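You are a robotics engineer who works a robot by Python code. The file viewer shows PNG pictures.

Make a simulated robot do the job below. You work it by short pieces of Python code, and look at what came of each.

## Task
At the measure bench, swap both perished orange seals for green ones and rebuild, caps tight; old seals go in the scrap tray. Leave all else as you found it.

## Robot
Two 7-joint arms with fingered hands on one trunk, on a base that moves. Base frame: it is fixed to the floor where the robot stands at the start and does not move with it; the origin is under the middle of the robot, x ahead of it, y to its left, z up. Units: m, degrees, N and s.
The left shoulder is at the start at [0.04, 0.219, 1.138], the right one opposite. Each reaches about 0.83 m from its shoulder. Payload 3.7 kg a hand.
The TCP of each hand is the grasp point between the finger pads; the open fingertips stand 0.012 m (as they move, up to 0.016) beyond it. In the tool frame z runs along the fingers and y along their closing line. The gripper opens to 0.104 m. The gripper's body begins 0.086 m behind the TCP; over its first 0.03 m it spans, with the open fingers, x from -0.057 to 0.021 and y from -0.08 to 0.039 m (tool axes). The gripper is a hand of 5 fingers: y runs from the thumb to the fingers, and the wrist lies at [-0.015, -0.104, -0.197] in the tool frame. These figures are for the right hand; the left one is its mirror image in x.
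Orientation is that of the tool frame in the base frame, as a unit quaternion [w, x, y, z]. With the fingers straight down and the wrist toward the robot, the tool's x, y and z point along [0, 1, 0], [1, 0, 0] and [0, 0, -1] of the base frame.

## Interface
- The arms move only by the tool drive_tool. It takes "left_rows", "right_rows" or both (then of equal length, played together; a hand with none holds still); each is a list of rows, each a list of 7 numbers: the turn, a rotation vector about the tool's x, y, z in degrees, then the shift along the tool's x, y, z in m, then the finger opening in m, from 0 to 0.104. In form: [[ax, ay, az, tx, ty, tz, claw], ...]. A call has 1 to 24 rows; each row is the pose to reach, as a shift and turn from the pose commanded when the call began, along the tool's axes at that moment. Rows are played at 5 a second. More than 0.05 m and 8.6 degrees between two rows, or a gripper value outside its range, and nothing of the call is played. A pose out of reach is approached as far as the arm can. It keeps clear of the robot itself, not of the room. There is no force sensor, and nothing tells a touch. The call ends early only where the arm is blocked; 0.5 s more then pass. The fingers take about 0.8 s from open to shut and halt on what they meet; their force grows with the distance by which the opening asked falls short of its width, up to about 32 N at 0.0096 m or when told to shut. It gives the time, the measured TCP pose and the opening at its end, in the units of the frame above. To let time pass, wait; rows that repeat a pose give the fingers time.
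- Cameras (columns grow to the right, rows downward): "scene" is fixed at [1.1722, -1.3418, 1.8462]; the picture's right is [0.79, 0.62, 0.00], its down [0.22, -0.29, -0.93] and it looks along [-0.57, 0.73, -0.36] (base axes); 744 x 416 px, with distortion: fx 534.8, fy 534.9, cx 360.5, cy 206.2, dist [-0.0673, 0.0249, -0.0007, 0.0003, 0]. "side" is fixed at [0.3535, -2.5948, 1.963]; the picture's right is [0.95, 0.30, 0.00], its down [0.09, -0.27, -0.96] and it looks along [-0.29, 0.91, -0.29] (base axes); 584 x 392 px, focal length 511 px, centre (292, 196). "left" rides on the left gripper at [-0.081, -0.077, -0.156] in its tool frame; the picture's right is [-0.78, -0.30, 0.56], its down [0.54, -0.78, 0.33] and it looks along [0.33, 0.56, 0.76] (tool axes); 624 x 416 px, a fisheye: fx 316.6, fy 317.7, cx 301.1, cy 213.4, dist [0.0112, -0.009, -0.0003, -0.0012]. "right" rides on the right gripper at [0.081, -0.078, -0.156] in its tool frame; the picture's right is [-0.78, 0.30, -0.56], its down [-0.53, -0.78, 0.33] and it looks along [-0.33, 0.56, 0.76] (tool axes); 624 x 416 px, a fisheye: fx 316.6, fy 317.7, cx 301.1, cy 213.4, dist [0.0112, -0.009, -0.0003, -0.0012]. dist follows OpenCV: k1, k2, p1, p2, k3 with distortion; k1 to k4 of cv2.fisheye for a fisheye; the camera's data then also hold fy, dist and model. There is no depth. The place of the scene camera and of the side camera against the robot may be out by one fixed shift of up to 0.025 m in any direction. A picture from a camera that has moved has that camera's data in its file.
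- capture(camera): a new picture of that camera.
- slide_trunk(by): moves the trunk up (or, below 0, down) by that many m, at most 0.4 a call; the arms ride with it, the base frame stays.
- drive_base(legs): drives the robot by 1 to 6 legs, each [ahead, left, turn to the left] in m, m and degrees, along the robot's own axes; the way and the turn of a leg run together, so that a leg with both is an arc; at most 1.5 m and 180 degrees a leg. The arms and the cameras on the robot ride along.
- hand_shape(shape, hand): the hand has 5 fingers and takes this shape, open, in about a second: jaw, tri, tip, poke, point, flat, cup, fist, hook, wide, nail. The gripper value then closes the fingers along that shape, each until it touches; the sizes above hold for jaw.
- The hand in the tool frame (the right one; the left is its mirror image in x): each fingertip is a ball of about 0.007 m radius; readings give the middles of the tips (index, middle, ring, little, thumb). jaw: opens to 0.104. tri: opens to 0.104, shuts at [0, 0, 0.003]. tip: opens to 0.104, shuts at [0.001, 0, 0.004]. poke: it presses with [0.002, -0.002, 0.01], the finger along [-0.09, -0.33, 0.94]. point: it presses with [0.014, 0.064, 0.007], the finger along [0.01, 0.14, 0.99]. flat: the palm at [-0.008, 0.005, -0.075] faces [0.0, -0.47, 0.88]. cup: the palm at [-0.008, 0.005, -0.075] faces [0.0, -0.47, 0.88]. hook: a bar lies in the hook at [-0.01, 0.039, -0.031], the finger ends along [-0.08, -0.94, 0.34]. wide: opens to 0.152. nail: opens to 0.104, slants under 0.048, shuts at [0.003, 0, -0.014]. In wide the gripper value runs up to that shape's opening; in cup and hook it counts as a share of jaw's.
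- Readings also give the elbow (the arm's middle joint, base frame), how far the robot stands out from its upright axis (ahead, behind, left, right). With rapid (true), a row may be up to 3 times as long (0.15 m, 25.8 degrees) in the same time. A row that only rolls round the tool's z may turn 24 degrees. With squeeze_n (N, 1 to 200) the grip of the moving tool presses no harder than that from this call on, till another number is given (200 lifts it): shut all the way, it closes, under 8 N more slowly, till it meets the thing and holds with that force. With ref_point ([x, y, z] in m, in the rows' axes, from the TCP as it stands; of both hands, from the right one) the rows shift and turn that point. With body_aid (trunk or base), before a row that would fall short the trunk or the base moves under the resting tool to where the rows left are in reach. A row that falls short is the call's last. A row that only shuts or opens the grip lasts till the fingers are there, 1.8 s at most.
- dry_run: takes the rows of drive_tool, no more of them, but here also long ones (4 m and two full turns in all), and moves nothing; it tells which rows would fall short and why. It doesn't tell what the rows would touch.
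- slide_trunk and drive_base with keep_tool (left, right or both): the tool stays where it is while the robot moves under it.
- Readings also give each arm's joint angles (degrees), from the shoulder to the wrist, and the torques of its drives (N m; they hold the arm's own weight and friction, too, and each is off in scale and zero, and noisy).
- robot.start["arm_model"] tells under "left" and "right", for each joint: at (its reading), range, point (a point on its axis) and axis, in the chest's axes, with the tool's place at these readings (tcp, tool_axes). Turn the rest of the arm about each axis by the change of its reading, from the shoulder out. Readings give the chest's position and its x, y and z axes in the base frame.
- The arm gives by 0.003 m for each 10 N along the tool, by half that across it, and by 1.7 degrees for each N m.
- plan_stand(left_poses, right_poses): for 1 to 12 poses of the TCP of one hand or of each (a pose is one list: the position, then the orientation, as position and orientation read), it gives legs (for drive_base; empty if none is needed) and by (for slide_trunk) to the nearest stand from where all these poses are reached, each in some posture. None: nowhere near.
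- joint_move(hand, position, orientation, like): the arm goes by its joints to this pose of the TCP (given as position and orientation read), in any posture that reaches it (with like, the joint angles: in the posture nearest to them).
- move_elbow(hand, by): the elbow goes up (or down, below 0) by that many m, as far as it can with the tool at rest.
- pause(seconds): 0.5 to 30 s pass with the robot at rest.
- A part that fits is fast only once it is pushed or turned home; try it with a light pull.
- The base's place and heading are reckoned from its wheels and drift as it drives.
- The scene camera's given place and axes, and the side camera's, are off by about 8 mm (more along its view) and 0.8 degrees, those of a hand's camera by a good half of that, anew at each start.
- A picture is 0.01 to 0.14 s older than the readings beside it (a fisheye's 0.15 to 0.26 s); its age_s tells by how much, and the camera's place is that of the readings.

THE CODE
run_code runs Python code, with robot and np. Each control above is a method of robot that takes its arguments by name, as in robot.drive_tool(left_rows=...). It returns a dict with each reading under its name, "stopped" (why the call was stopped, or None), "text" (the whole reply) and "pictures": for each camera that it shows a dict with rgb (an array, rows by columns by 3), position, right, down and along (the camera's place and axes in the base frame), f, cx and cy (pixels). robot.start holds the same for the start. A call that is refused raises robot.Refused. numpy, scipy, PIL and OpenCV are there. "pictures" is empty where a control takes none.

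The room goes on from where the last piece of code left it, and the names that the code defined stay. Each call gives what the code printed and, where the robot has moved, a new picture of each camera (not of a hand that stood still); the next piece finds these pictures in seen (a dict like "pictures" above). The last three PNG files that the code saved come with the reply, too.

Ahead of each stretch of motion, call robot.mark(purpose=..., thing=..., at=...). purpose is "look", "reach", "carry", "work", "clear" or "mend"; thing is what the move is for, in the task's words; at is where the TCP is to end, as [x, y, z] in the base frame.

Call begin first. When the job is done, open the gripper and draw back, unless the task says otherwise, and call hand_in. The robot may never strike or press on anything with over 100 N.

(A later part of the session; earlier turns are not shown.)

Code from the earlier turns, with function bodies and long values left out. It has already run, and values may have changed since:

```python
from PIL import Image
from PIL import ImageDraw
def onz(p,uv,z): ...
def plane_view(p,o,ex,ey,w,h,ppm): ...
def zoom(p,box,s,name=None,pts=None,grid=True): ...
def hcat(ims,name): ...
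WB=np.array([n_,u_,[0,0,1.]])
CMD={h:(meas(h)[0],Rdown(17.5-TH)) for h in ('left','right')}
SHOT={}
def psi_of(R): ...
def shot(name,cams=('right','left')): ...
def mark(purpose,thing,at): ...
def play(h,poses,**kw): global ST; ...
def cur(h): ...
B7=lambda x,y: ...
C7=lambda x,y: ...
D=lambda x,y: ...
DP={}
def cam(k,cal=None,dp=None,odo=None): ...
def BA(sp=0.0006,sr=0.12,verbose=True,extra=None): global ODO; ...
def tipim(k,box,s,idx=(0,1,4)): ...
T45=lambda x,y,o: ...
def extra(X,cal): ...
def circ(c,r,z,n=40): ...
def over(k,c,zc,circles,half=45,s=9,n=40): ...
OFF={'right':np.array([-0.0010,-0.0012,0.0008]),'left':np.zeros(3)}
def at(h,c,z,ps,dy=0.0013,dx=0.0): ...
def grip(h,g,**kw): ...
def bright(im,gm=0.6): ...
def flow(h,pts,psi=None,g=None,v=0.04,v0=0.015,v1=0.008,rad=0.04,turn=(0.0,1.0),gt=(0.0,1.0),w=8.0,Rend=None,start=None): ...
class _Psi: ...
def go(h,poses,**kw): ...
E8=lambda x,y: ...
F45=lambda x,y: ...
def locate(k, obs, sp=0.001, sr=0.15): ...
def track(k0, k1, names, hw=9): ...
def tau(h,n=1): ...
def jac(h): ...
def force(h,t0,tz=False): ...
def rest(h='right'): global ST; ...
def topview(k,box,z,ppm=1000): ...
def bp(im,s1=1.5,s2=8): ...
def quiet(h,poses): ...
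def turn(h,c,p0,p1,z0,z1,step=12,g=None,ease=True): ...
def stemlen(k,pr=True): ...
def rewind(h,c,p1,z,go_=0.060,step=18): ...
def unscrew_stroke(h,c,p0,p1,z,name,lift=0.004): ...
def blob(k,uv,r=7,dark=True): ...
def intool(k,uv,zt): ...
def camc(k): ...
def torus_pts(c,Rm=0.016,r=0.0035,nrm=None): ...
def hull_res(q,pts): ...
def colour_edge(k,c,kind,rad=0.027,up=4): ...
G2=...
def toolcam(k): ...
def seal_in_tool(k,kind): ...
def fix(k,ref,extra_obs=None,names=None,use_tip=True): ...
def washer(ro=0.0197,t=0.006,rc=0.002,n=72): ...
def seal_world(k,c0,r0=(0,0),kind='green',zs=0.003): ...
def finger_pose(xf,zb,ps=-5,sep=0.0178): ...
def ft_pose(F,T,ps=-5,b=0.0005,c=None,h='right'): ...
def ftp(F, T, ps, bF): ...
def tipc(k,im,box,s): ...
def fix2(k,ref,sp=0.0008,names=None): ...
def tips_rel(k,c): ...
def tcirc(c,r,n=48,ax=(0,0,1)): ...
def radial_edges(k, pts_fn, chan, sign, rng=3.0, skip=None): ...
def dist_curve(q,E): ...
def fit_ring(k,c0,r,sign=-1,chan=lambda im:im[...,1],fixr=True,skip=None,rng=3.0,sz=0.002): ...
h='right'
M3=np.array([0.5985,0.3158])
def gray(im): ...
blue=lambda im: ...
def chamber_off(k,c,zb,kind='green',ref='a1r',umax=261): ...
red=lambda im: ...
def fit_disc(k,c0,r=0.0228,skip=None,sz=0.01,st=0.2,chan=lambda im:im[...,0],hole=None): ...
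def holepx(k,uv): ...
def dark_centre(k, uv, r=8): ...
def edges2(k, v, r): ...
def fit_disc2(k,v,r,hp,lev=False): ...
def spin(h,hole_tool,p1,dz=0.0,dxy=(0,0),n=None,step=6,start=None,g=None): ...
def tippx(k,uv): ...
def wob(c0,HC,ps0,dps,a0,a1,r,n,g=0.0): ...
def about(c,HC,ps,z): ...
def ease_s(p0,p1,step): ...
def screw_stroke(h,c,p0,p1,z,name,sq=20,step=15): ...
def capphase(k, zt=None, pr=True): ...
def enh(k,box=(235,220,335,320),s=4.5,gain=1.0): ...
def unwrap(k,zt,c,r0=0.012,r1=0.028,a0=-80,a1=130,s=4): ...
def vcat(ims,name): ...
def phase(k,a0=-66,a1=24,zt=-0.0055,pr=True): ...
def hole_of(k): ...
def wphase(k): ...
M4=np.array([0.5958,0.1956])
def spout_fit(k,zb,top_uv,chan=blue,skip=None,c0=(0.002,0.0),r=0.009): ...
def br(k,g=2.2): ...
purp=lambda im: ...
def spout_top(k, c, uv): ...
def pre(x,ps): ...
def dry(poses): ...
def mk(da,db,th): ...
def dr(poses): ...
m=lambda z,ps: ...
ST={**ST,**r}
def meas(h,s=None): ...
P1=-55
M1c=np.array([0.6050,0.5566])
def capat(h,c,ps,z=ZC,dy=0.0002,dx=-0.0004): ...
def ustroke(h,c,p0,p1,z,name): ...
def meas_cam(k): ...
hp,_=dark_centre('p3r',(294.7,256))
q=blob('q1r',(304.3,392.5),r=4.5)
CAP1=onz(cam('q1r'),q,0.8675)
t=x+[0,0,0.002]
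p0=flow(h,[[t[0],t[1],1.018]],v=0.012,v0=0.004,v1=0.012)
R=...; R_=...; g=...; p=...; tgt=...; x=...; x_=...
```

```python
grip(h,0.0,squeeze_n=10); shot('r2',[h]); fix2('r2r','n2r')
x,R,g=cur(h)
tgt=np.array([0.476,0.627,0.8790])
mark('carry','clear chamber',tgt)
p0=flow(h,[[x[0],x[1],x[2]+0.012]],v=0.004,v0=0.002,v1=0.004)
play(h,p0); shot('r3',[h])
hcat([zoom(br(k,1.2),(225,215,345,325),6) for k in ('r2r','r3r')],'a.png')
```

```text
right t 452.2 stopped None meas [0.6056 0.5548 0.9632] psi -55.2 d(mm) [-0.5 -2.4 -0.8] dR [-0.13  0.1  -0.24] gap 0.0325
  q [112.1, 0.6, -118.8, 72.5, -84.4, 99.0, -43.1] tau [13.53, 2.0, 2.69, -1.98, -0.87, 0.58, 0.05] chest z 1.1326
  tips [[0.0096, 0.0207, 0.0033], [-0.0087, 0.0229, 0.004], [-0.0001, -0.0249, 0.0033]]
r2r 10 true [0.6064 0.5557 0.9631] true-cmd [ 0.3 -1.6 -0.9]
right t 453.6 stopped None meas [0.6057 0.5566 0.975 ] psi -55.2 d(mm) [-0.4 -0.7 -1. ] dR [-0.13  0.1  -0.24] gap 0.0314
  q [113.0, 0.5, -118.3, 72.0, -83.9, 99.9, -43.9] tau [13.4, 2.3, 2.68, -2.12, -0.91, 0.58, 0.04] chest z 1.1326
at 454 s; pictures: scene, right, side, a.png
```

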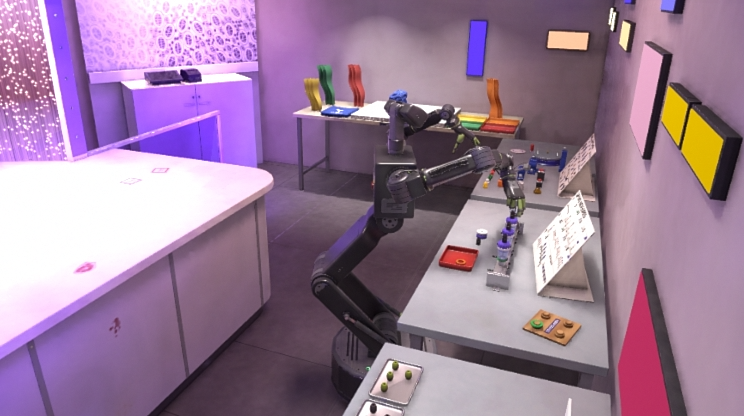

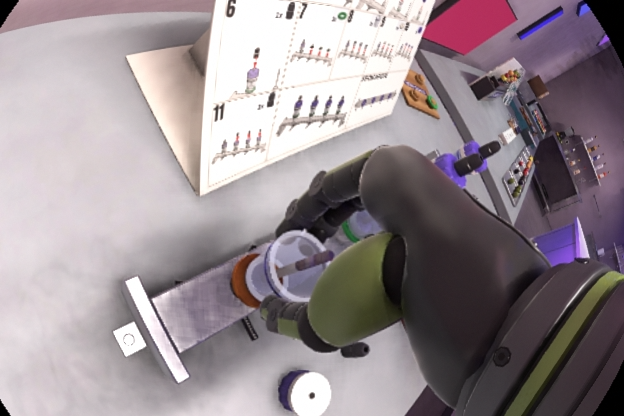

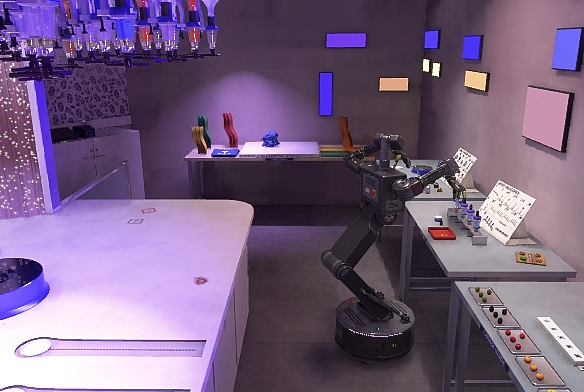

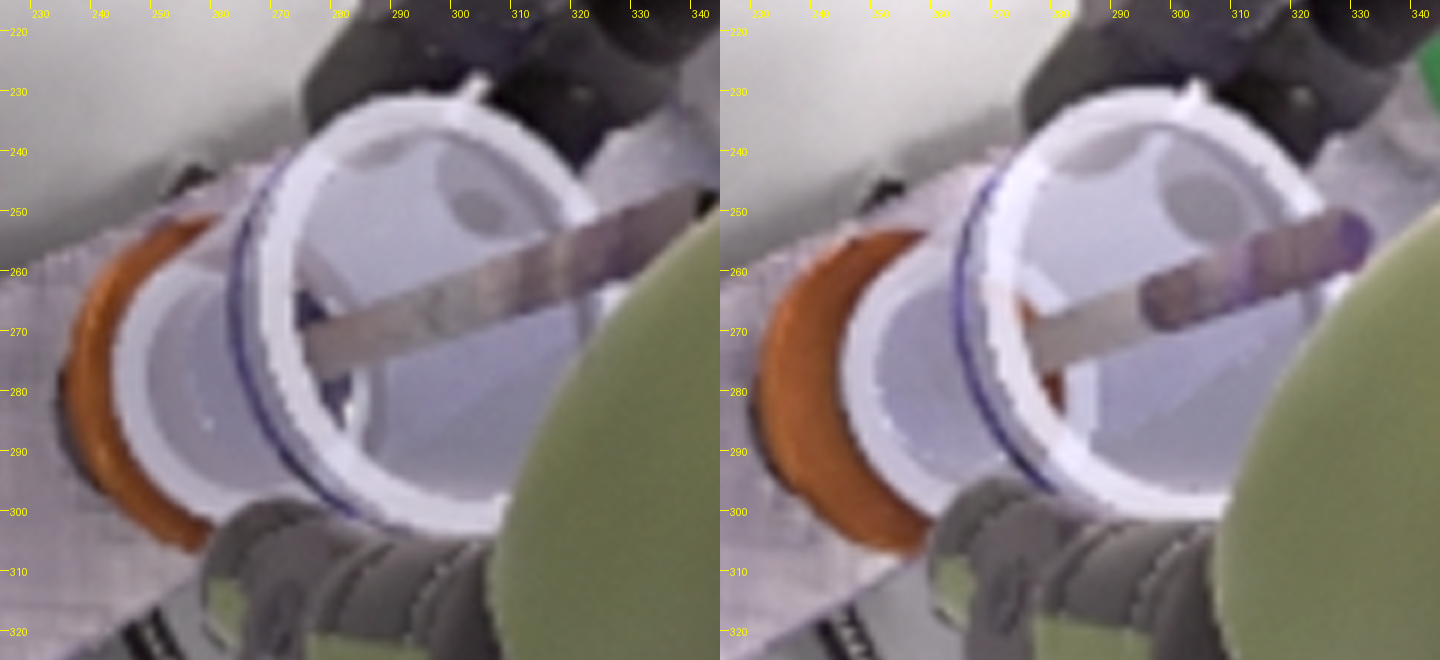

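```python
fix2('r3r','n2r')
x,R,g=cur(h)
p0=flow(h,[[x[0],x[1],1.046]],v=0.025,v0=0.008,v1=0.015)
p=p0+flow(h,[[x[0],x[1],1.062],[0.50,0.612,1.03],[tgt[0],tgt[1],0.94],tgt],v=0.04,v0=0.015,v1=0.003,rad=0.025,start=p0[-1])
if go(h,p):
    shot('r4',[h])
    mark('clear','clear chamber',tgt+[0,0,0.06])
    grip(h,0.056); shot('r5',[h])
    x,R,g=cur(h)
    tgt=at(h,M1c,0.9340,P1,dy=-0.0005)
    mark('reach','perished orange seal',tgt)
    p1=flow(h,[[x[0],x[1],0.95],[0.52,0.60,1.03],[tgt[0],tgt[1],1.042],[tgt[0],tgt[1],1.0]],v=0.045,v0=0.008,v1=0.015,rad=0.03)
    p=p1+flow(h,[tgt],v=0.02,v0=0.015,v1=0.003,start=p1[-1])
    if go(h,p):
        rest(); shot('s2',[h]); x_,R_=fix2('s2r','r1r'); print('stem in tool',R_.T@(np.r_[M1c,0.928]-x_))
    hcat([zoom(br(k,1.3),(225,215,345,325),5) for k in ('r4r','r5r','s2r')],'a.png')
```

```text
r3r 11 true [0.6058 0.5574 0.9744] true-cmd [-0.2  0.1 -1.6]
right t 457.3 stopped None meas [0.4746 0.6254 0.8797] psi -55.2 d(mm) [-1.4 -1.6  0.7] dR [-0.13  0.1  -0.24] gap 0.031
  q [90.5, -9.9, -100.8, 76.7, -100.0, 114.2, -21.7] tau [11.68, 0.94, 3.21, -0.03, 0.12, 0.49, -0.07] chest z 1.1319
right t 458.8 stopped None meas [0.4738 0.6252 0.8792] psi -55.2 d(mm) [-2.2 -1.8  0.2] dR [-0.13  0.1  -0.24] gap 0.0562
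  q [90.4, -9.9, -100.9, 76.7, -100.0, 114.1, -21.6] tau [12.5, 0.64, 3.48, -0.35, -0.45, 0.75, 0.03] chest z 1.1322
  tips [[0.0084, 0.0355, 0.0043], [-0.0096, 0.0349, 0.0038], [-0.0015, -0.0356, 0.0033]]
right t 462.5 stopped None meas [0.6039 0.5567 0.936 ] psi -55.2 d(mm) [-1.9 -0.9  1. ] dR [-0.13  0.1  -0.24] gap 0.0562
  q [106.6, 1.4, -115.5, 72.6, -90.1, 100.3, -41.1] tau [14.27, 2.34, 2.86, -1.56, -0.82, 0.54, 0.06] chest z 1.1333
right t 463.0 stopped None meas [0.604  0.5566 0.9359] psi -55.2 d(mm) [-1.8 -1.1  0.9] dR [-0.13  0.1  -0.24] gap 0.0562
  q [106.6, 1.4, -115.5, 72.6, -90.1, 100.3, -41.1] tau [13.62, 1.45, 3.03, -1.51, -0.79, 0.62, 0.04] chest z 1.1333
s2r 5 true [0.605  0.5575 0.9353] true-cmd [-0.8 -0.2  0.3]
stem in tool [-0.0004  0.0008  0.0073]
at 463 s; pictures: scene, right, side, a.png
```

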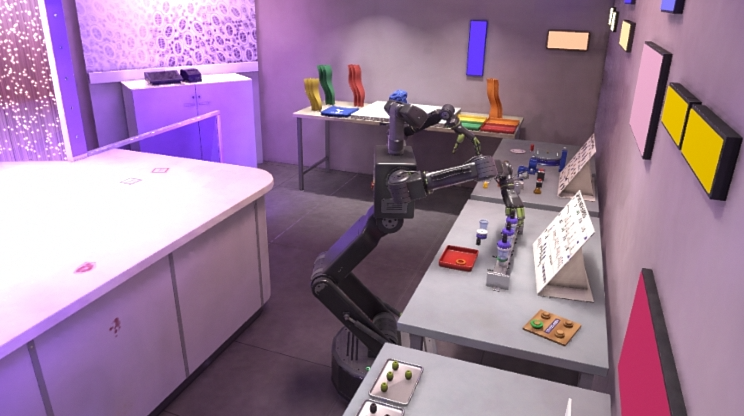

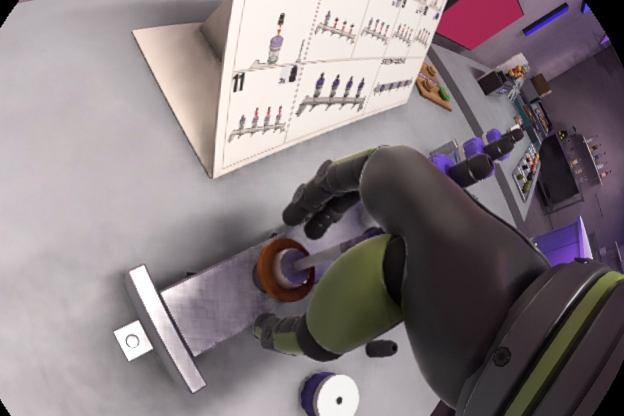

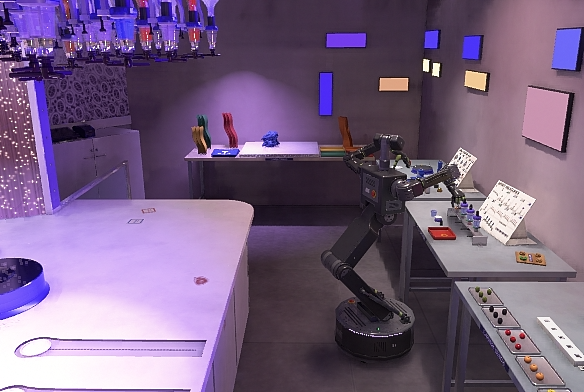

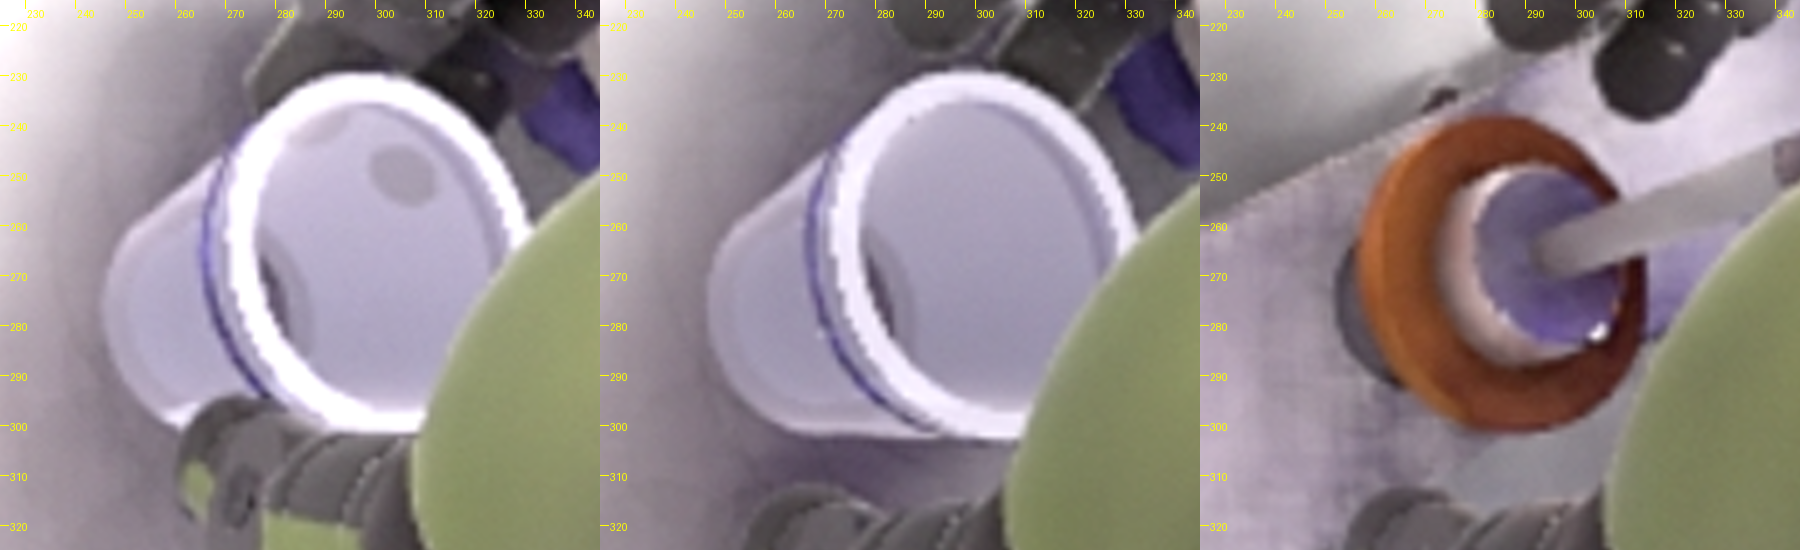

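```python
x,R,g=cur(h); t=x+[0,0,-0.0018]+R[:,1]*0.0008
play(h,[(t,R,0.048),(t,R,0.0)],squeeze_n=12); print(ST['right_fingertips'])
shot('s3',[h]); fix2('s3r','s2r')
mark('carry','perished orange seal',[0.44,0.315,0.869])
play(h,flow(h,[t+[0,0,0.017]],v=0.004,v0=0.002,v1=0.004)); rest(); shot('s4',[h]); fix2('s4r','s2r')
hcat([zoom(br(k,1.3),(235,220,335,320),6) for k in ('s3r','s4r','f2r')],'a.png')
for k in ['f1r','f2r','f3r','f4r','g1r','g2r','g3r','g4r','g5r','g6r','g7r']: print(k,SHOT[k]['cmd'][0],round(psi_of(SHOT[k]['cmd'][1])),SHOT[k]['tips'][[0,1,4]].tolist())
```

```text
right t 464.6 stopped None meas [0.605  0.556  0.9338] psi -55.2 d(mm) [-1.2 -1.1  0.6] dR [-0.13  0.1  -0.24] gap 0.0329
  q [106.4, 1.6, -115.7, 72.7, -90.2, 100.1, -41.0] tau [13.8, 1.69, 2.88, -1.64, -0.81, 0.62, 0.01] chest z 1.1333
[[0.0085, 0.0213, 0.0035], [-0.0097, 0.0227, 0.0027], [-0.0252, -0.0067, -0.0566], [-0.0366, -0.0082, -0.0633], [-0.0005, -0.0238, 0.0028]]
s3r 9 true [0.6054 0.5564 0.9332] true-cmd [-0.8 -0.6  0. ]
right t 466.1 stopped None meas [0.605  0.5563 0.9509] psi -55.2 d(mm) [-1.2 -0.8  0.7] dR [-0.13  0.1  -0.24] gap 0.0298
  q [108.0, 1.9, -114.8, 72.6, -89.4, 101.4, -42.1] tau [14.15, 2.27, 3.01, -1.38, -0.84, 0.61, -0.01] chest z 1.1333
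right t 466.6 stopped None meas [0.6051 0.5562 0.9508] psi -55.2 d(mm) [-1.2 -0.9  0.6] dR [-0.13  0.1  -0.24] gap 0.0298
  q [108.0, 1.9, -114.8, 72.7, -89.4, 101.4, -42.1] tau [13.68, 2.08, 2.94, -1.7, -0.83, 0.58, 0.02] chest z 1.1333
s4r 9 true [0.6057 0.5565 0.9506] true-cmd [-0.5 -0.6  0.4]
f1r [0.5987 0.3171 0.9329] -35 [[0.009, 0.0344, 0.0043], [-0.0092, 0.0351, 0.0034], [-0.0005, -0.0363, 0.0027]]
f2r [0.5987 0.3171 0.9329] -35 [[0.0095, 0.0213, 0.0037], [-0.009, 0.0216, 0.0045], [0.0002, -0.0239, 0.0034]]
f3r [0.5987 0.3171 0.9479] -35 [[0.0095, 0.0213, 0.0037], [-0.0091, 0.0209, 0.0037], [0.0001, -0.025, 0.0028]]
f4r [0.4374 0.2578 0.8839] -50 [[0.009, 0.035, 0.0042], [-0.0091, 0.0348, 0.0036], [0.0003, -0.0363, 0.0028]]
g1r [ 0.7702 -0.0287  0.9044] -45 [[0.0086, 0.0351, 0.0037], [-0.0082, 0.0362, 0.0044], [-0.0005, -0.037, 0.002]]
g2r [ 0.7681 -0.0314  0.8714] -45 [[0.0089, 0.0205, 0.005], [-0.0091, 0.021, 0.004], [0.0003, -0.0278, 0.0029]]
g3r [ 0.7681 -0.0314  0.8914] -45 [[0.0089, 0.0201, 0.0034], [-0.0091, 0.021, 0.004], [-0.0001, -0.0256, 0.0033]]
g4r [0.5998 0.3171 0.9484] -35 [[0.0089, 0.0201, 0.0034], [-0.0091, 0.021, 0.004], [0.0004, -0.025, 0.0032]]
g5r [0.5974 0.3138 0.9304] -35 [[0.0085, 0.0161, 0.0036], [-0.0086, 0.0212, 0.0028], [0.0008, -0.0246, 0.0032]]
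g6r [0.5974 0.3138 0.9554] -35 [[0.0084, 0.0072, 0.0033], [-0.0087, 0.0071, 0.0009], [0.0004, -0.0107, 0.0009]]
g7r [0.5986 0.3144 0.9474] -35 [[0.0085, 0.0355, 0.0036], [-0.009, 0.0349, 0.0048], [-0.0006, -0.0365, 0.0032]]
at 467 s; pictures: scene, right, side, a.png
```

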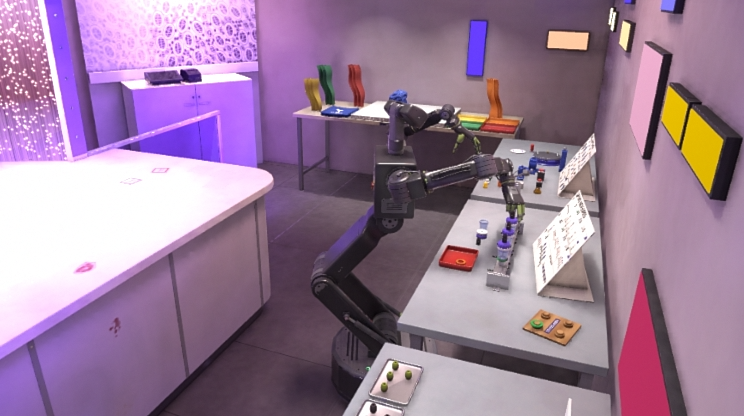

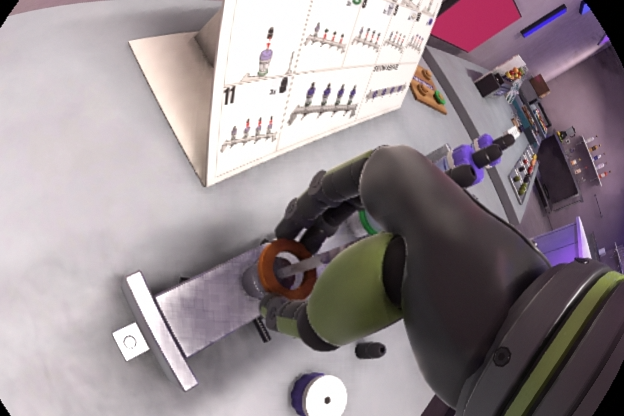

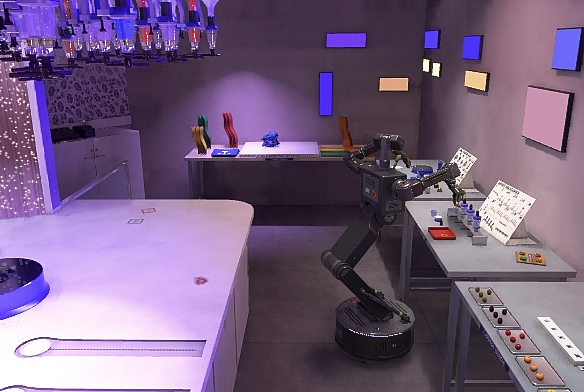

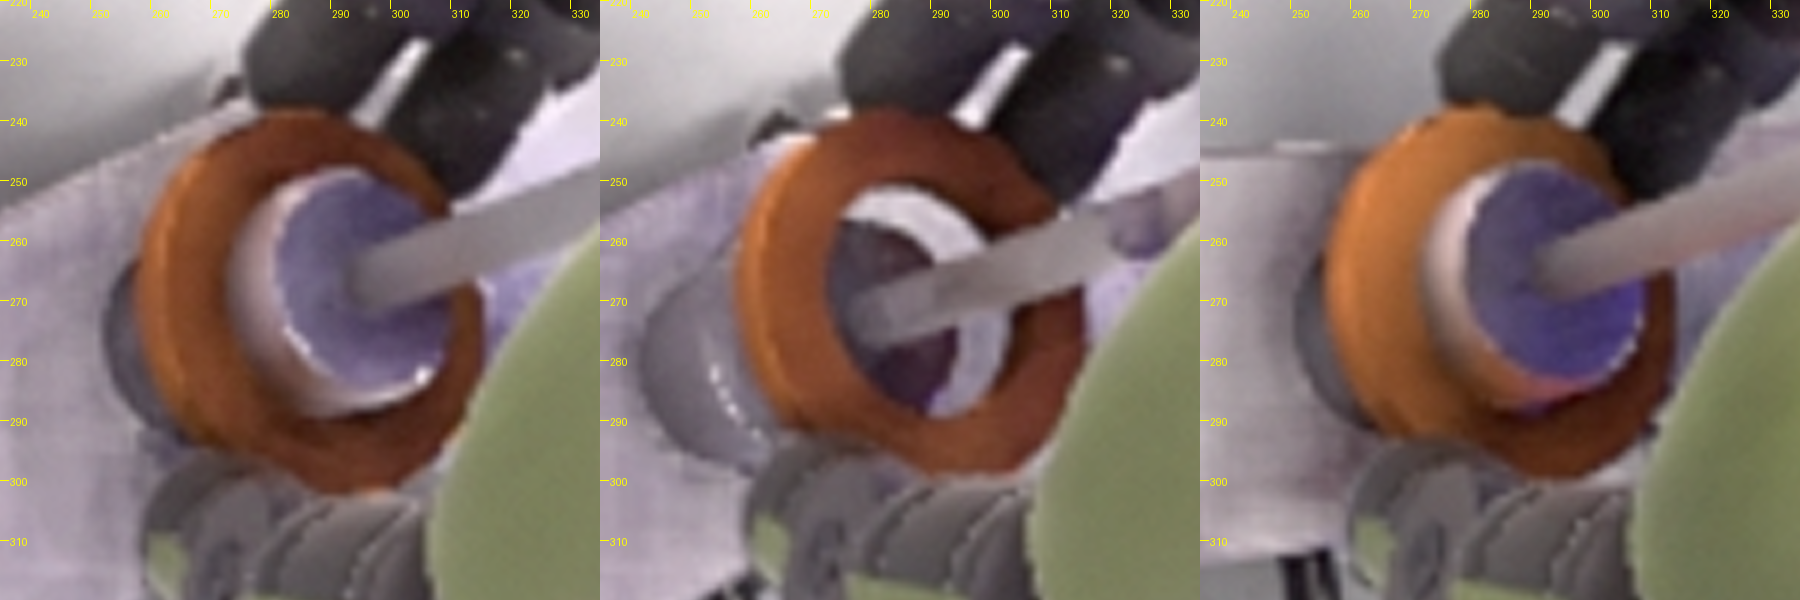

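```python
ims=[]
for k in ['m13r','k71r','j8r']:
    if k not in DP: DP[k]=np.zeros(6)
    if k=='k71r': DP[k]=np.zeros(6)
    for z in ([0.857] if k!='k71r' else [0.857,0.870]):
        im=Image.fromarray(plane_view(cam(k),np.array([0.52,0.38,z]),[0,-1,0],[-1,0,0],0.21,0.19,2200)); d=ImageDraw.Draw(im)
        for b in np.arange(0.18,0.38,0.02): d.line([((0.38-b)*2200,0),((0.38-b)*2200,8)],fill='yellow'); d.text(((0.38-b)*2200,8),'%.2f'%b,fill='yellow')
        for a in np.arange(0.34,0.52,0.02): d.line([(0,(0.52-a)*2200),(8,(0.52-a)*2200)],fill='yellow'); d.text((10,(0.52-a)*2200),'%.2f'%a,fill='yellow')
        ims.append(im)
hcat(ims,'a.png')
```

```text
at 467 s; pictures: a.png
```

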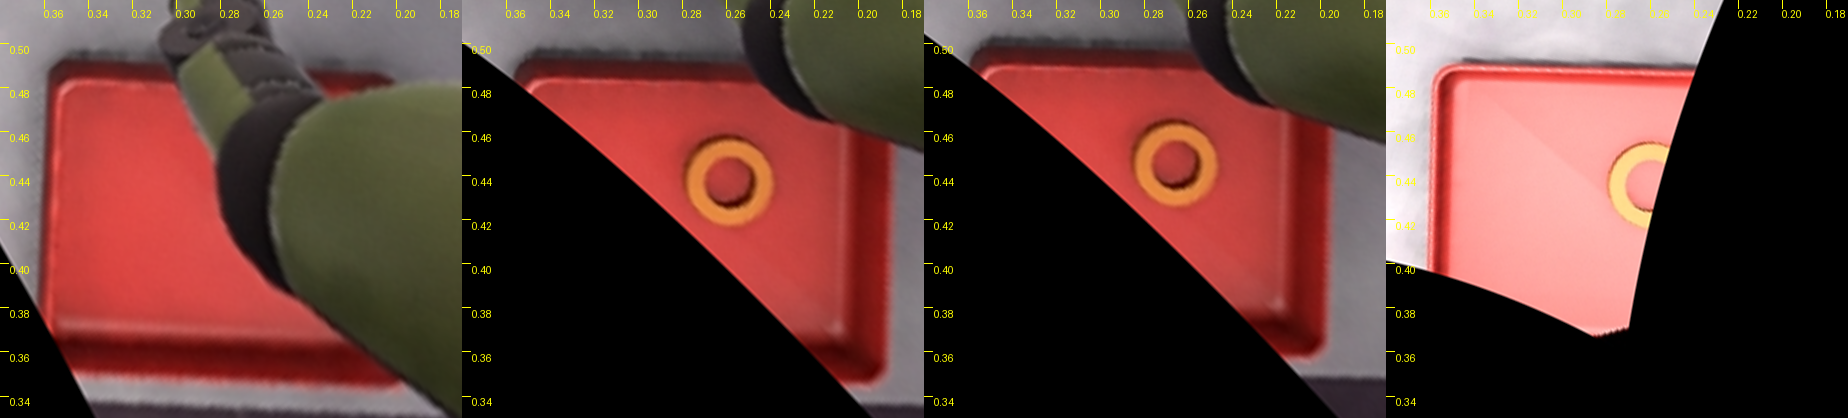

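```python
x,R,g=cur(h)
OFF[h]=np.array([-0.001,-0.002,0.0005])
for a_,ps in [(0.432,-58),(0.44,-62),(0.45,-65)]:
    tgt=at(h,[a_,0.313],0.8688,ps,dy=0)
    p0=flow(h,[[x[0],x[1],1.02]],v=0.025,v0=0.008,v1=0.018)
    p=p0+flow(h,[[x[0],x[1],1.045],[0.50,0.47,1.025],[tgt[0],tgt[1],0.94],tgt],psi=ps,v=0.045,v0=0.018,v1=0.004,rad=0.035,start=p0[-1])
    r_=quiet(h,p); print(a_,ps,r_)
    if r_ is True: break
print([q[0].round(3).tolist() for q in p])
if r_ is True and play(h,p):
    shot('s5',[h])
    mark('clear','perished orange seal',tgt+[0,0,0.06])
    grip(h,0.045); shot('s6',[h])
    Image.fromarray(SHOT['s6r']['rgb']).resize((1248,832),Image.BICUBIC).save('a.png')
```

```text
0.432 -58 True
[[0.606, 0.557, 0.961], [0.606, 0.557, 0.979], [0.606, 0.557, 1.001], [0.606, 0.557, 1.02], [0.599, 0.551, 1.038], [0.576, 0.532, 1.039], [0.548, 0.509, 1.034], [0.515, 0.481, 1.027], [0.491, 0.448, 1.013], [0.475, 0.412, 0.993], [0.461, 0.379, 0.975], [0.448, 0.35, 0.959], [0.438, 0.328, 0.943], [0.434, 0.317, 0.921], [0.433, 0.315, 0.901], [0.433, 0.315, 0.885], [0.433, 0.315, 0.874], [0.433, 0.315, 0.868]]
right t 470.6 stopped None meas [0.4321 0.3135 0.8689] psi -58.2 d(mm) [-0.9 -1.5  0.6] dR [-0.36  0.07 -0.16] gap 0.0296
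  q [112.0, 33.9, -130.3, 142.1, -99.6, 96.2, 1.0] tau [9.1, -0.57, 2.16, 0.45, -0.16, 0.74, -0.02] chest z 1.1307
right t 472.4 stopped None meas [0.4323 0.3136 0.8687] psi -58.2 d(mm) [-0.7 -1.4  0.4] dR [-0.01  0.11 -0.16] gap 0.0456
  q [112.1, 34.2, -130.2, 142.1, -99.7, 96.0, 0.7] tau [8.5, -1.5, 2.08, 0.22, -0.12, 0.74, -0.02] chest z 1.1307
  tips [[0.0088, 0.0297, 0.0035], [-0.0087, 0.0287, 0.0039], [-0.0006, -0.0312, 0.0033]]
at 472 s; pictures: scene, right, side, a.png
```

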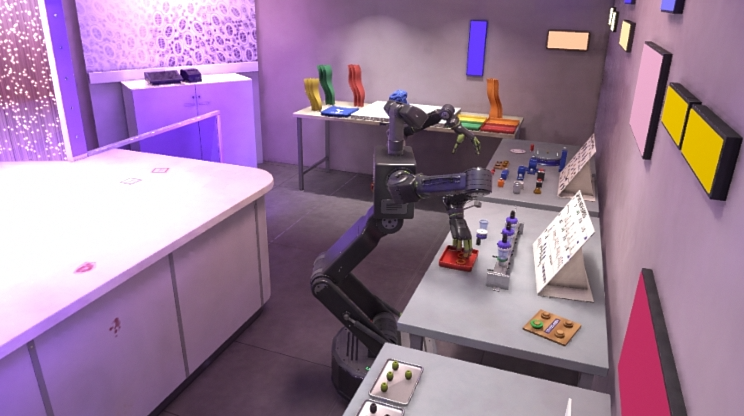

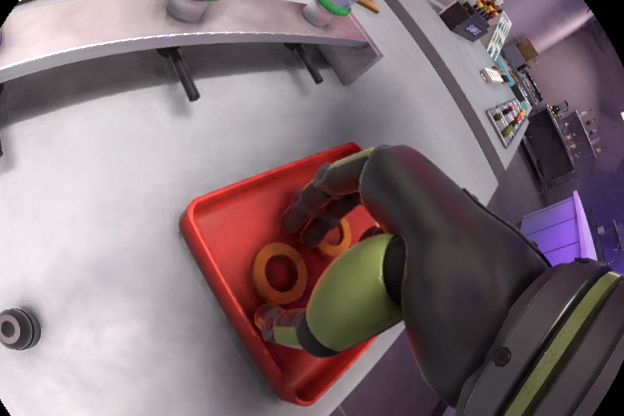

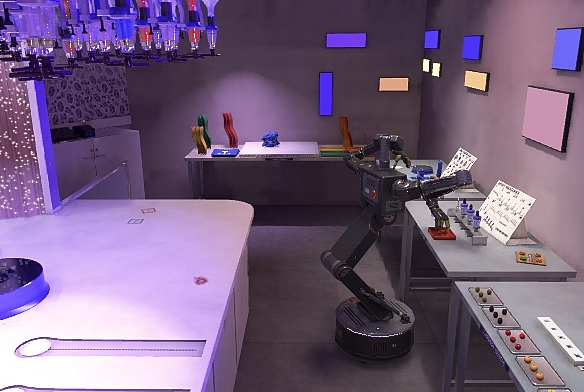

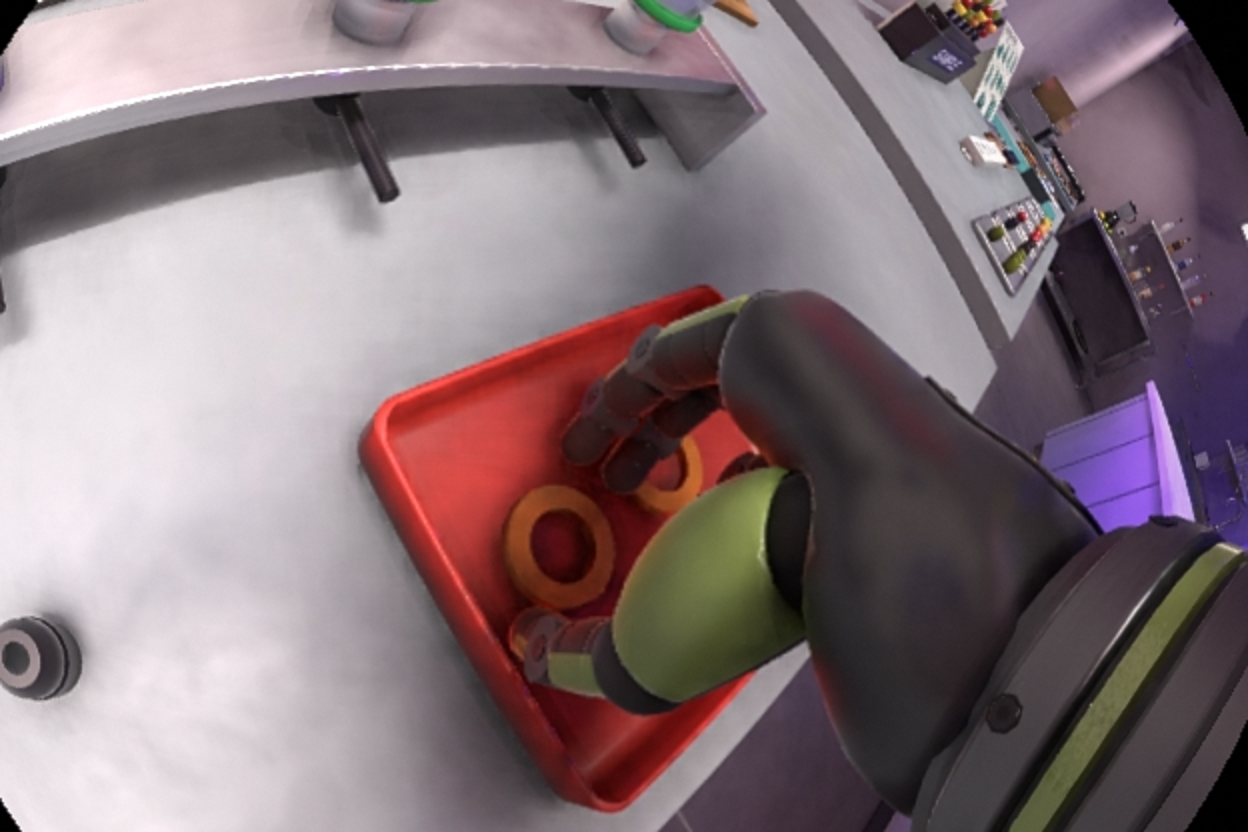

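```python
x,R,g=cur(h)
print(G2)
OFF[h]=np.array([-0.0003,-0.001,0.0])
PG=-50
tgt=at(h,[0.7438,-0.1007],0.900,PG,dy=-0.0005)
mark('reach','green seal',np.r_[tgt[:2],0.872])
p=flow(h,[[x[0],x[1],0.935],[0.53,0.09,0.985],[tgt[0],tgt[1],0.955],tgt],psi=PG,g=0.058,v=0.047,v0=0.008,v1=0.005,rad=0.05,gt=(0.2,0.4))
print([q[0].round(3).tolist() for q in p])
if go(h,p):
    rest(); shot('t1',[h])
    Image.fromarray(SHOT['t1r']['rgb']).resize((1248,832),Image.BICUBIC).save('a.png')
    hcat([zoom(SHOT[k],(215,215,345,325),4) for k in ['g1r','g2r','g3r']],'b.png')
    hcat([zoom(SHOT[k],(215,215,345,325),4) for k in ['g4r','g5r','f3r']],'c.png')
```

```text
[ 0.7438 -0.1007  0.8656]
[[0.433, 0.315, 0.88], [0.433, 0.314, 0.899], [0.437, 0.305, 0.923], [0.448, 0.28, 0.942], [0.464, 0.243, 0.951], [0.482, 0.202, 0.96], [0.499, 0.162, 0.969], [0.517, 0.121, 0.978], [0.541, 0.084, 0.982], [0.573, 0.052, 0.979], [0.606, 0.022, 0.974], [0.638, -0.006, 0.97], [0.667, -0.032, 0.966], [0.693, -0.054, 0.962], [0.714, -0.073, 0.959], [0.731, -0.088, 0.949], [0.74, -0.097, 0.933], [0.744, -0.099, 0.918], [0.744, -0.1, 0.907], [0.744, -0.1, 0.9]]
right hand would fall short: row 4, 5, 6, 7 (row 4: joint 4 at its end (1 is at the shoulder); short by 0.035 m and 1.0 degrees; another posture of the arm reaches the last pose; with body_aid the robot looks for a place from which the rows are in reach)
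right fingertips at the last pose, as now bent (base frame): [[0.769, 0.117, 0.897], [0.759, 0.103, 0.897], [0.72, 0.109, 0.956], [0.713, 0.1, 0.963], [0.713, 0.143, 0.898]]
NOT PLAYED
at 472 s; pictures: scene, side
```

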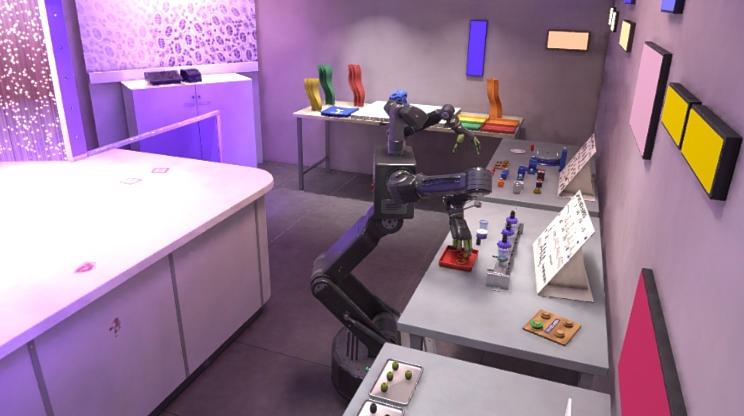

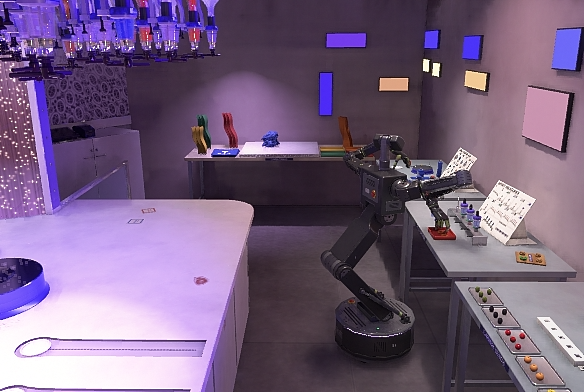

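```python
for via in ([[x[0],x[1],0.915],[0.495,0.285,1.05],[0.60,0.13,1.08]],[[x[0],x[1],0.905],[0.515,0.29,1.05],[0.61,0.13,1.08]]):
    p=flow(h,via+[[tgt[0],tgt[1],0.97],tgt],psi=PG,g=0.058,v=0.047,v0=0.008,v1=0.005,rad=0.04,gt=(0.2,0.4))
    r_=quiet(h,p); print(r_)
    if r_ is True: break
print([q[0].round(3).tolist() for q in p])
for c in (M3,M4): print([ (round(float(np.linalg.norm(q[0][:2]-c)),3),round(q[0][2],3)) for q in p if np.linalg.norm(q[0][:2]-c)<0.11])
if r_ is True and play(h,p):
    rest(); shot('t1',[h])
    Image.fromarray(SHOT['t1r']['rgb']).resize((1248,832),Image.BICUBIC).save('a.png')
```

```text
True
[[0.433, 0.315, 0.88], [0.435, 0.314, 0.9], [0.44, 0.311, 0.927], [0.453, 0.305, 0.958], [0.47, 0.297, 0.996], [0.49, 0.285, 1.035], [0.516, 0.254, 1.056], [0.541, 0.217, 1.063], [0.567, 0.179, 1.07], [0.592, 0.142, 1.076], [0.616, 0.104, 1.067], [0.639, 0.068, 1.05], [0.661, 0.032, 1.033], [0.683, -0.002, 1.017], [0.703, -0.034, 1.002], [0.72, -0.061, 0.989], [0.734, -0.084, 0.975], [0.742, -0.096, 0.954], [0.744, -0.1, 0.934], [0.744, -0.1, 0.918], [0.744, -0.1, 0.907], [0.744, -0.1, 0.9]]
[(0.103, np.float64(1.056))]
[(0.099, np.float64(1.056)), (0.059, np.float64(1.063)), (0.033, np.float64(1.07)), (0.054, np.float64(1.076)), (0.094, np.float64(1.067))]
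right t 477.8 stopped None meas [ 0.7413 -0.1017  0.9011] psi -50.2 d(mm) [-3.1 -1.6  1.1] dR [ 0.07  0.25 -0.21] gap 0.0574
  q [107.6, 74.6, -123.4, 57.6, -109.8, 57.4, -118.3] tau [8.21, -4.7, 3.43, -1.01, -0.96, -0.18, 0.08] chest z 1.1327
right t 478.3 stopped None meas [ 0.7412 -0.1018  0.901 ] psi -50.2 d(mm) [-3.2 -1.7  1. ] dR [ 0.07  0.25 -0.21] gap 0.0574
  q [107.6, 74.6, -123.4, 57.6, -109.8, 57.4, -118.3] tau [7.79, -5.2, 3.42, -1.11, -0.86, -0.26, 0.02] chest z 1.1327
at 478 s; pictures: scene, right, side, a.png
```

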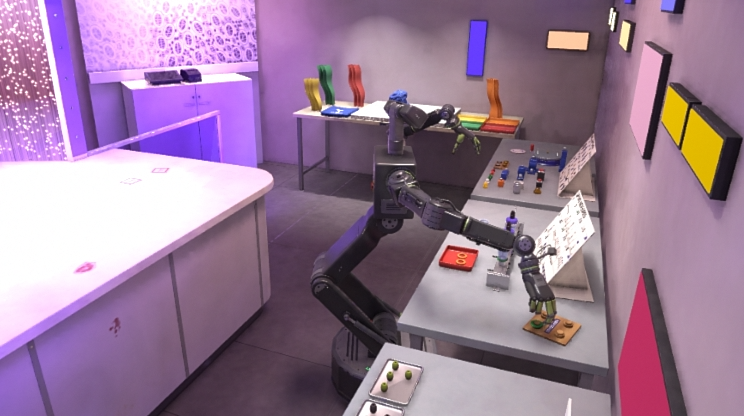

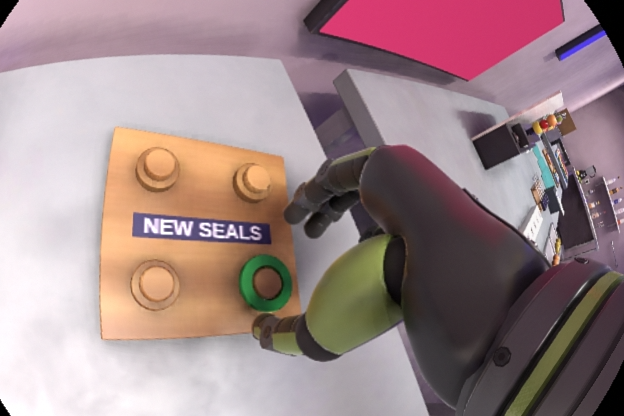

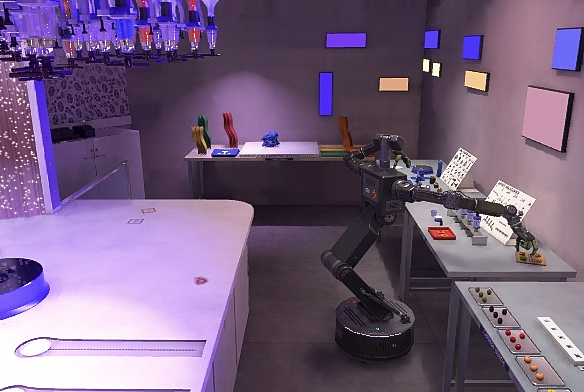

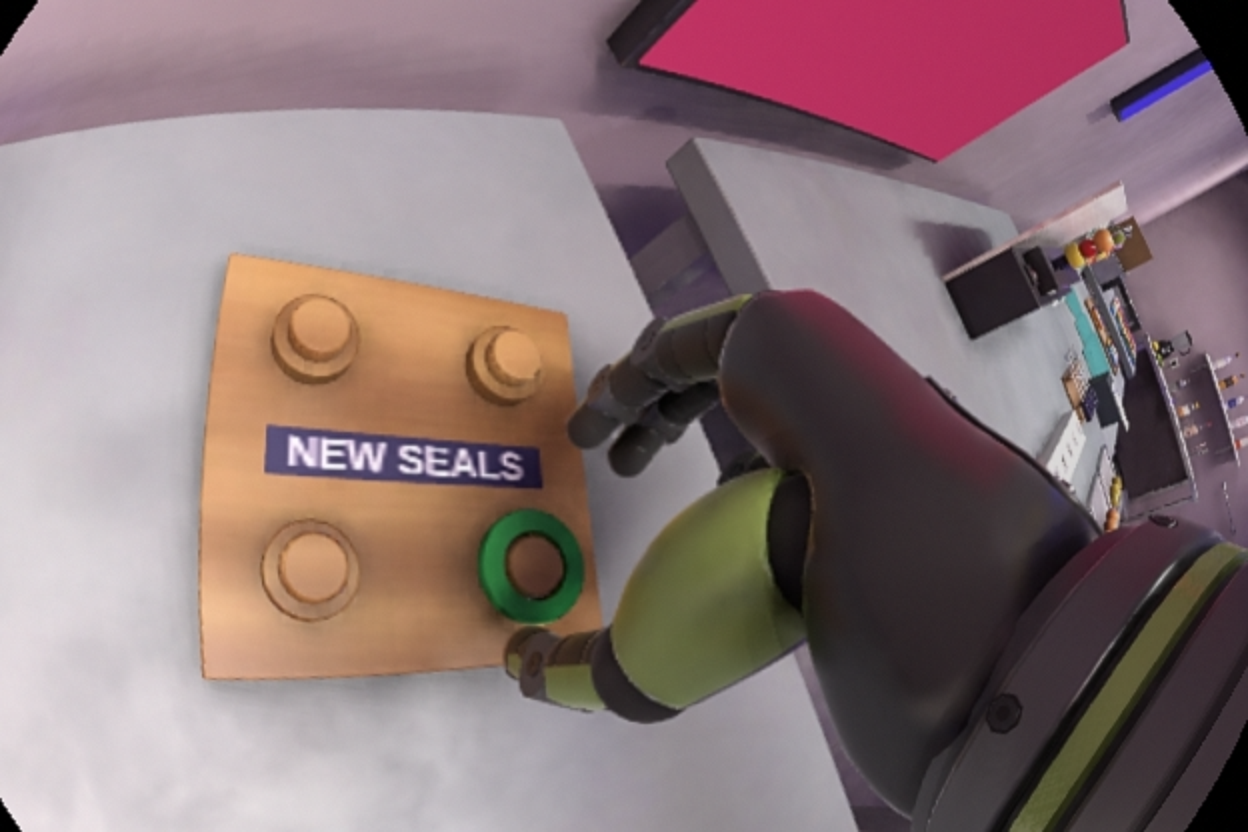

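```python
print('elbow',WB@np.array(ST['right_elbow']))
x_,R_=meas_cam('t1r')['tool']
c,Rm=seal_world('t1r',np.array([0.742,-0.103,0.866]),zs=0.0005)
c2,Rm=seal_world('t1r',np.array([0.742,-0.103,0.866]),zs=0.02)
print('in tool',R_.T@(c-x_),R_.T@(c2-x_))
for k in ['g1r']:
    xg,Rg=cam(k)['tool']; cg,_=seal_world(k,np.array([0.768,-0.032,0.866]),zs=0.0005); cg2,_=seal_world(k,np.array([0.768,-0.032,0.866]),zs=0.02); print(k,xg,Rg.T@(cg-xg))
for k,kind in [('g2r','green'),('g3r','green'),('g4r','green'),('f2r','orange'),('f3r','orange'),('s3r','orange'),('s4r','orange')]: seal_in_tool(k,kind)
hcat([zoom(SHOT[k],(235,220,335,320),4.5) for k in ['g2r','g3r','g4r','g5r']],'a.png')
```

```text
elbow [ 0.3777 -0.0086  1.1524]
t1r centre [ 0.7373 -0.1015  0.8663] off(mm) [-4.7  1.5] tilt 0.4 high side azimuth -153 res 0.20
t1r centre [ 0.7373 -0.1012  0.8667] off(mm) [-4.7  1.8] tilt 0.4 high side azimuth 141 res 0.20
in tool [-0.0027 -0.0026  0.0348] [-0.0026 -0.0028  0.0343]
g1r centre [ 0.7677 -0.0323  0.8662] off(mm) [-0.3 -0.3] tilt 0.7 high side azimuth -149 res 0.14
g1r centre [ 0.7677 -0.0321  0.8665] off(mm) [-0.3 -0.1] tilt 0.7 high side azimuth -174 res 0.14
g1r [ 0.7702 -0.0295  0.9051] [-0.0036  0.0003  0.0389]
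g2r [ 1.1 -1.   4.1] [-2.4  1.7] res 0.7
g3r [-0.6 -0.2  5.7] [-3.3 -2.9] res 0.69
g4r [ 0.1 -0.3  4.5] [-4.5 -1.6] res 0.62
f2r [0.2 0.3 5.4] [-3.1  0.2] res 0.78
f3r [ 0.5 -0.1  5.7] [-3.5 -0.3] res 0.89
s3r [-1.2  0.2  5. ] [-5.2  1. ] res 0.72
s4r [-1.8  1.4  6.9] [-3.5 -1.3] res 0.91
at 478 s; pictures: a.png
```

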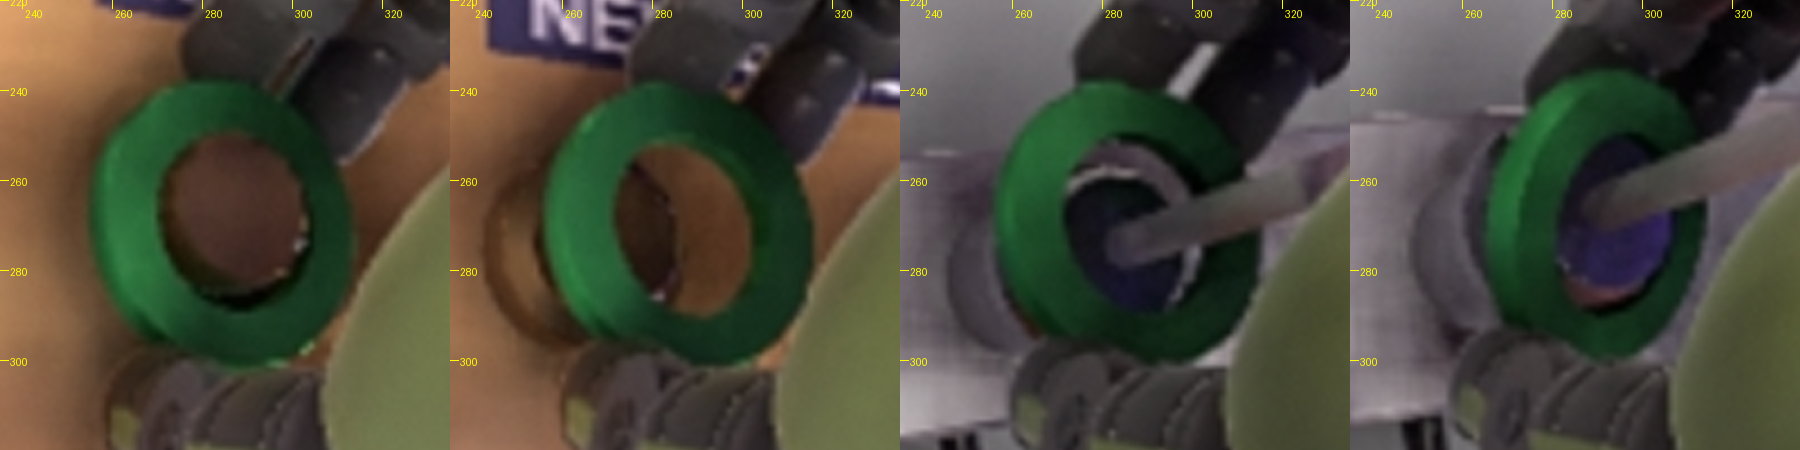

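```python
x,R,g=cur(h)
t=x+R@np.array([-0.0027,-0.0022,0.0295])
play(h,flow(h,[t+[0,0,0.01],t],g=0.052,v=0.012,v0=0.005,v1=0.003,gt=(0.0,0.2))[:0]+[(q[0],q[1],0.052) for q in flow(h,[t+[0,0,0.012],t],v=0.012,v0=0.005,v1=0.003,rad=0.008)])
rest(); shot('t2',[h])
x_,R_=meas_cam('t2r')['tool']
c2,Rm=seal_world('t2r',x_+R_@[0,0,0.005],zs=0.02); print('in tool',R_.T@(c2-x_))
zoom(SHOT['t2r'],(235,215,345,325),8,'a.png')
```

```text
right t 479.4 stopped None meas [ 0.7382 -0.1023  0.8696] psi -50.2 d(mm) [-2.7 -2.2 -0.9] dR [ 0.07  0.25 -0.21] gap 0.0511
  q [103.1, 74.3, -124.0, 57.4, -109.4, 53.2, -115.6] tau [7.32, -3.78, 3.12, -1.02, -0.95, -0.3, 0.07] chest z 1.1327
right t 479.9 stopped None meas [ 0.738  -0.1021  0.8696] psi -50.2 d(mm) [-2.9 -2.  -0.9] dR [ 0.07  0.25 -0.21] gap 0.0514
  q [103.1, 74.4, -124.1, 57.5, -109.5, 53.2, -115.5] tau [7.96, -3.1, 3.18, -1.1, -0.83, -0.19, 0.03] chest z 1.1327
t2r centre [ 0.7371 -0.1009  0.8673] off(mm) [-0.9  1.3] tilt 1.8 high side azimuth -6 res 0.28
in tool [ 0.0001 -0.0015  0.0023]
at 480 s; pictures: scene, right, side, a.png
```

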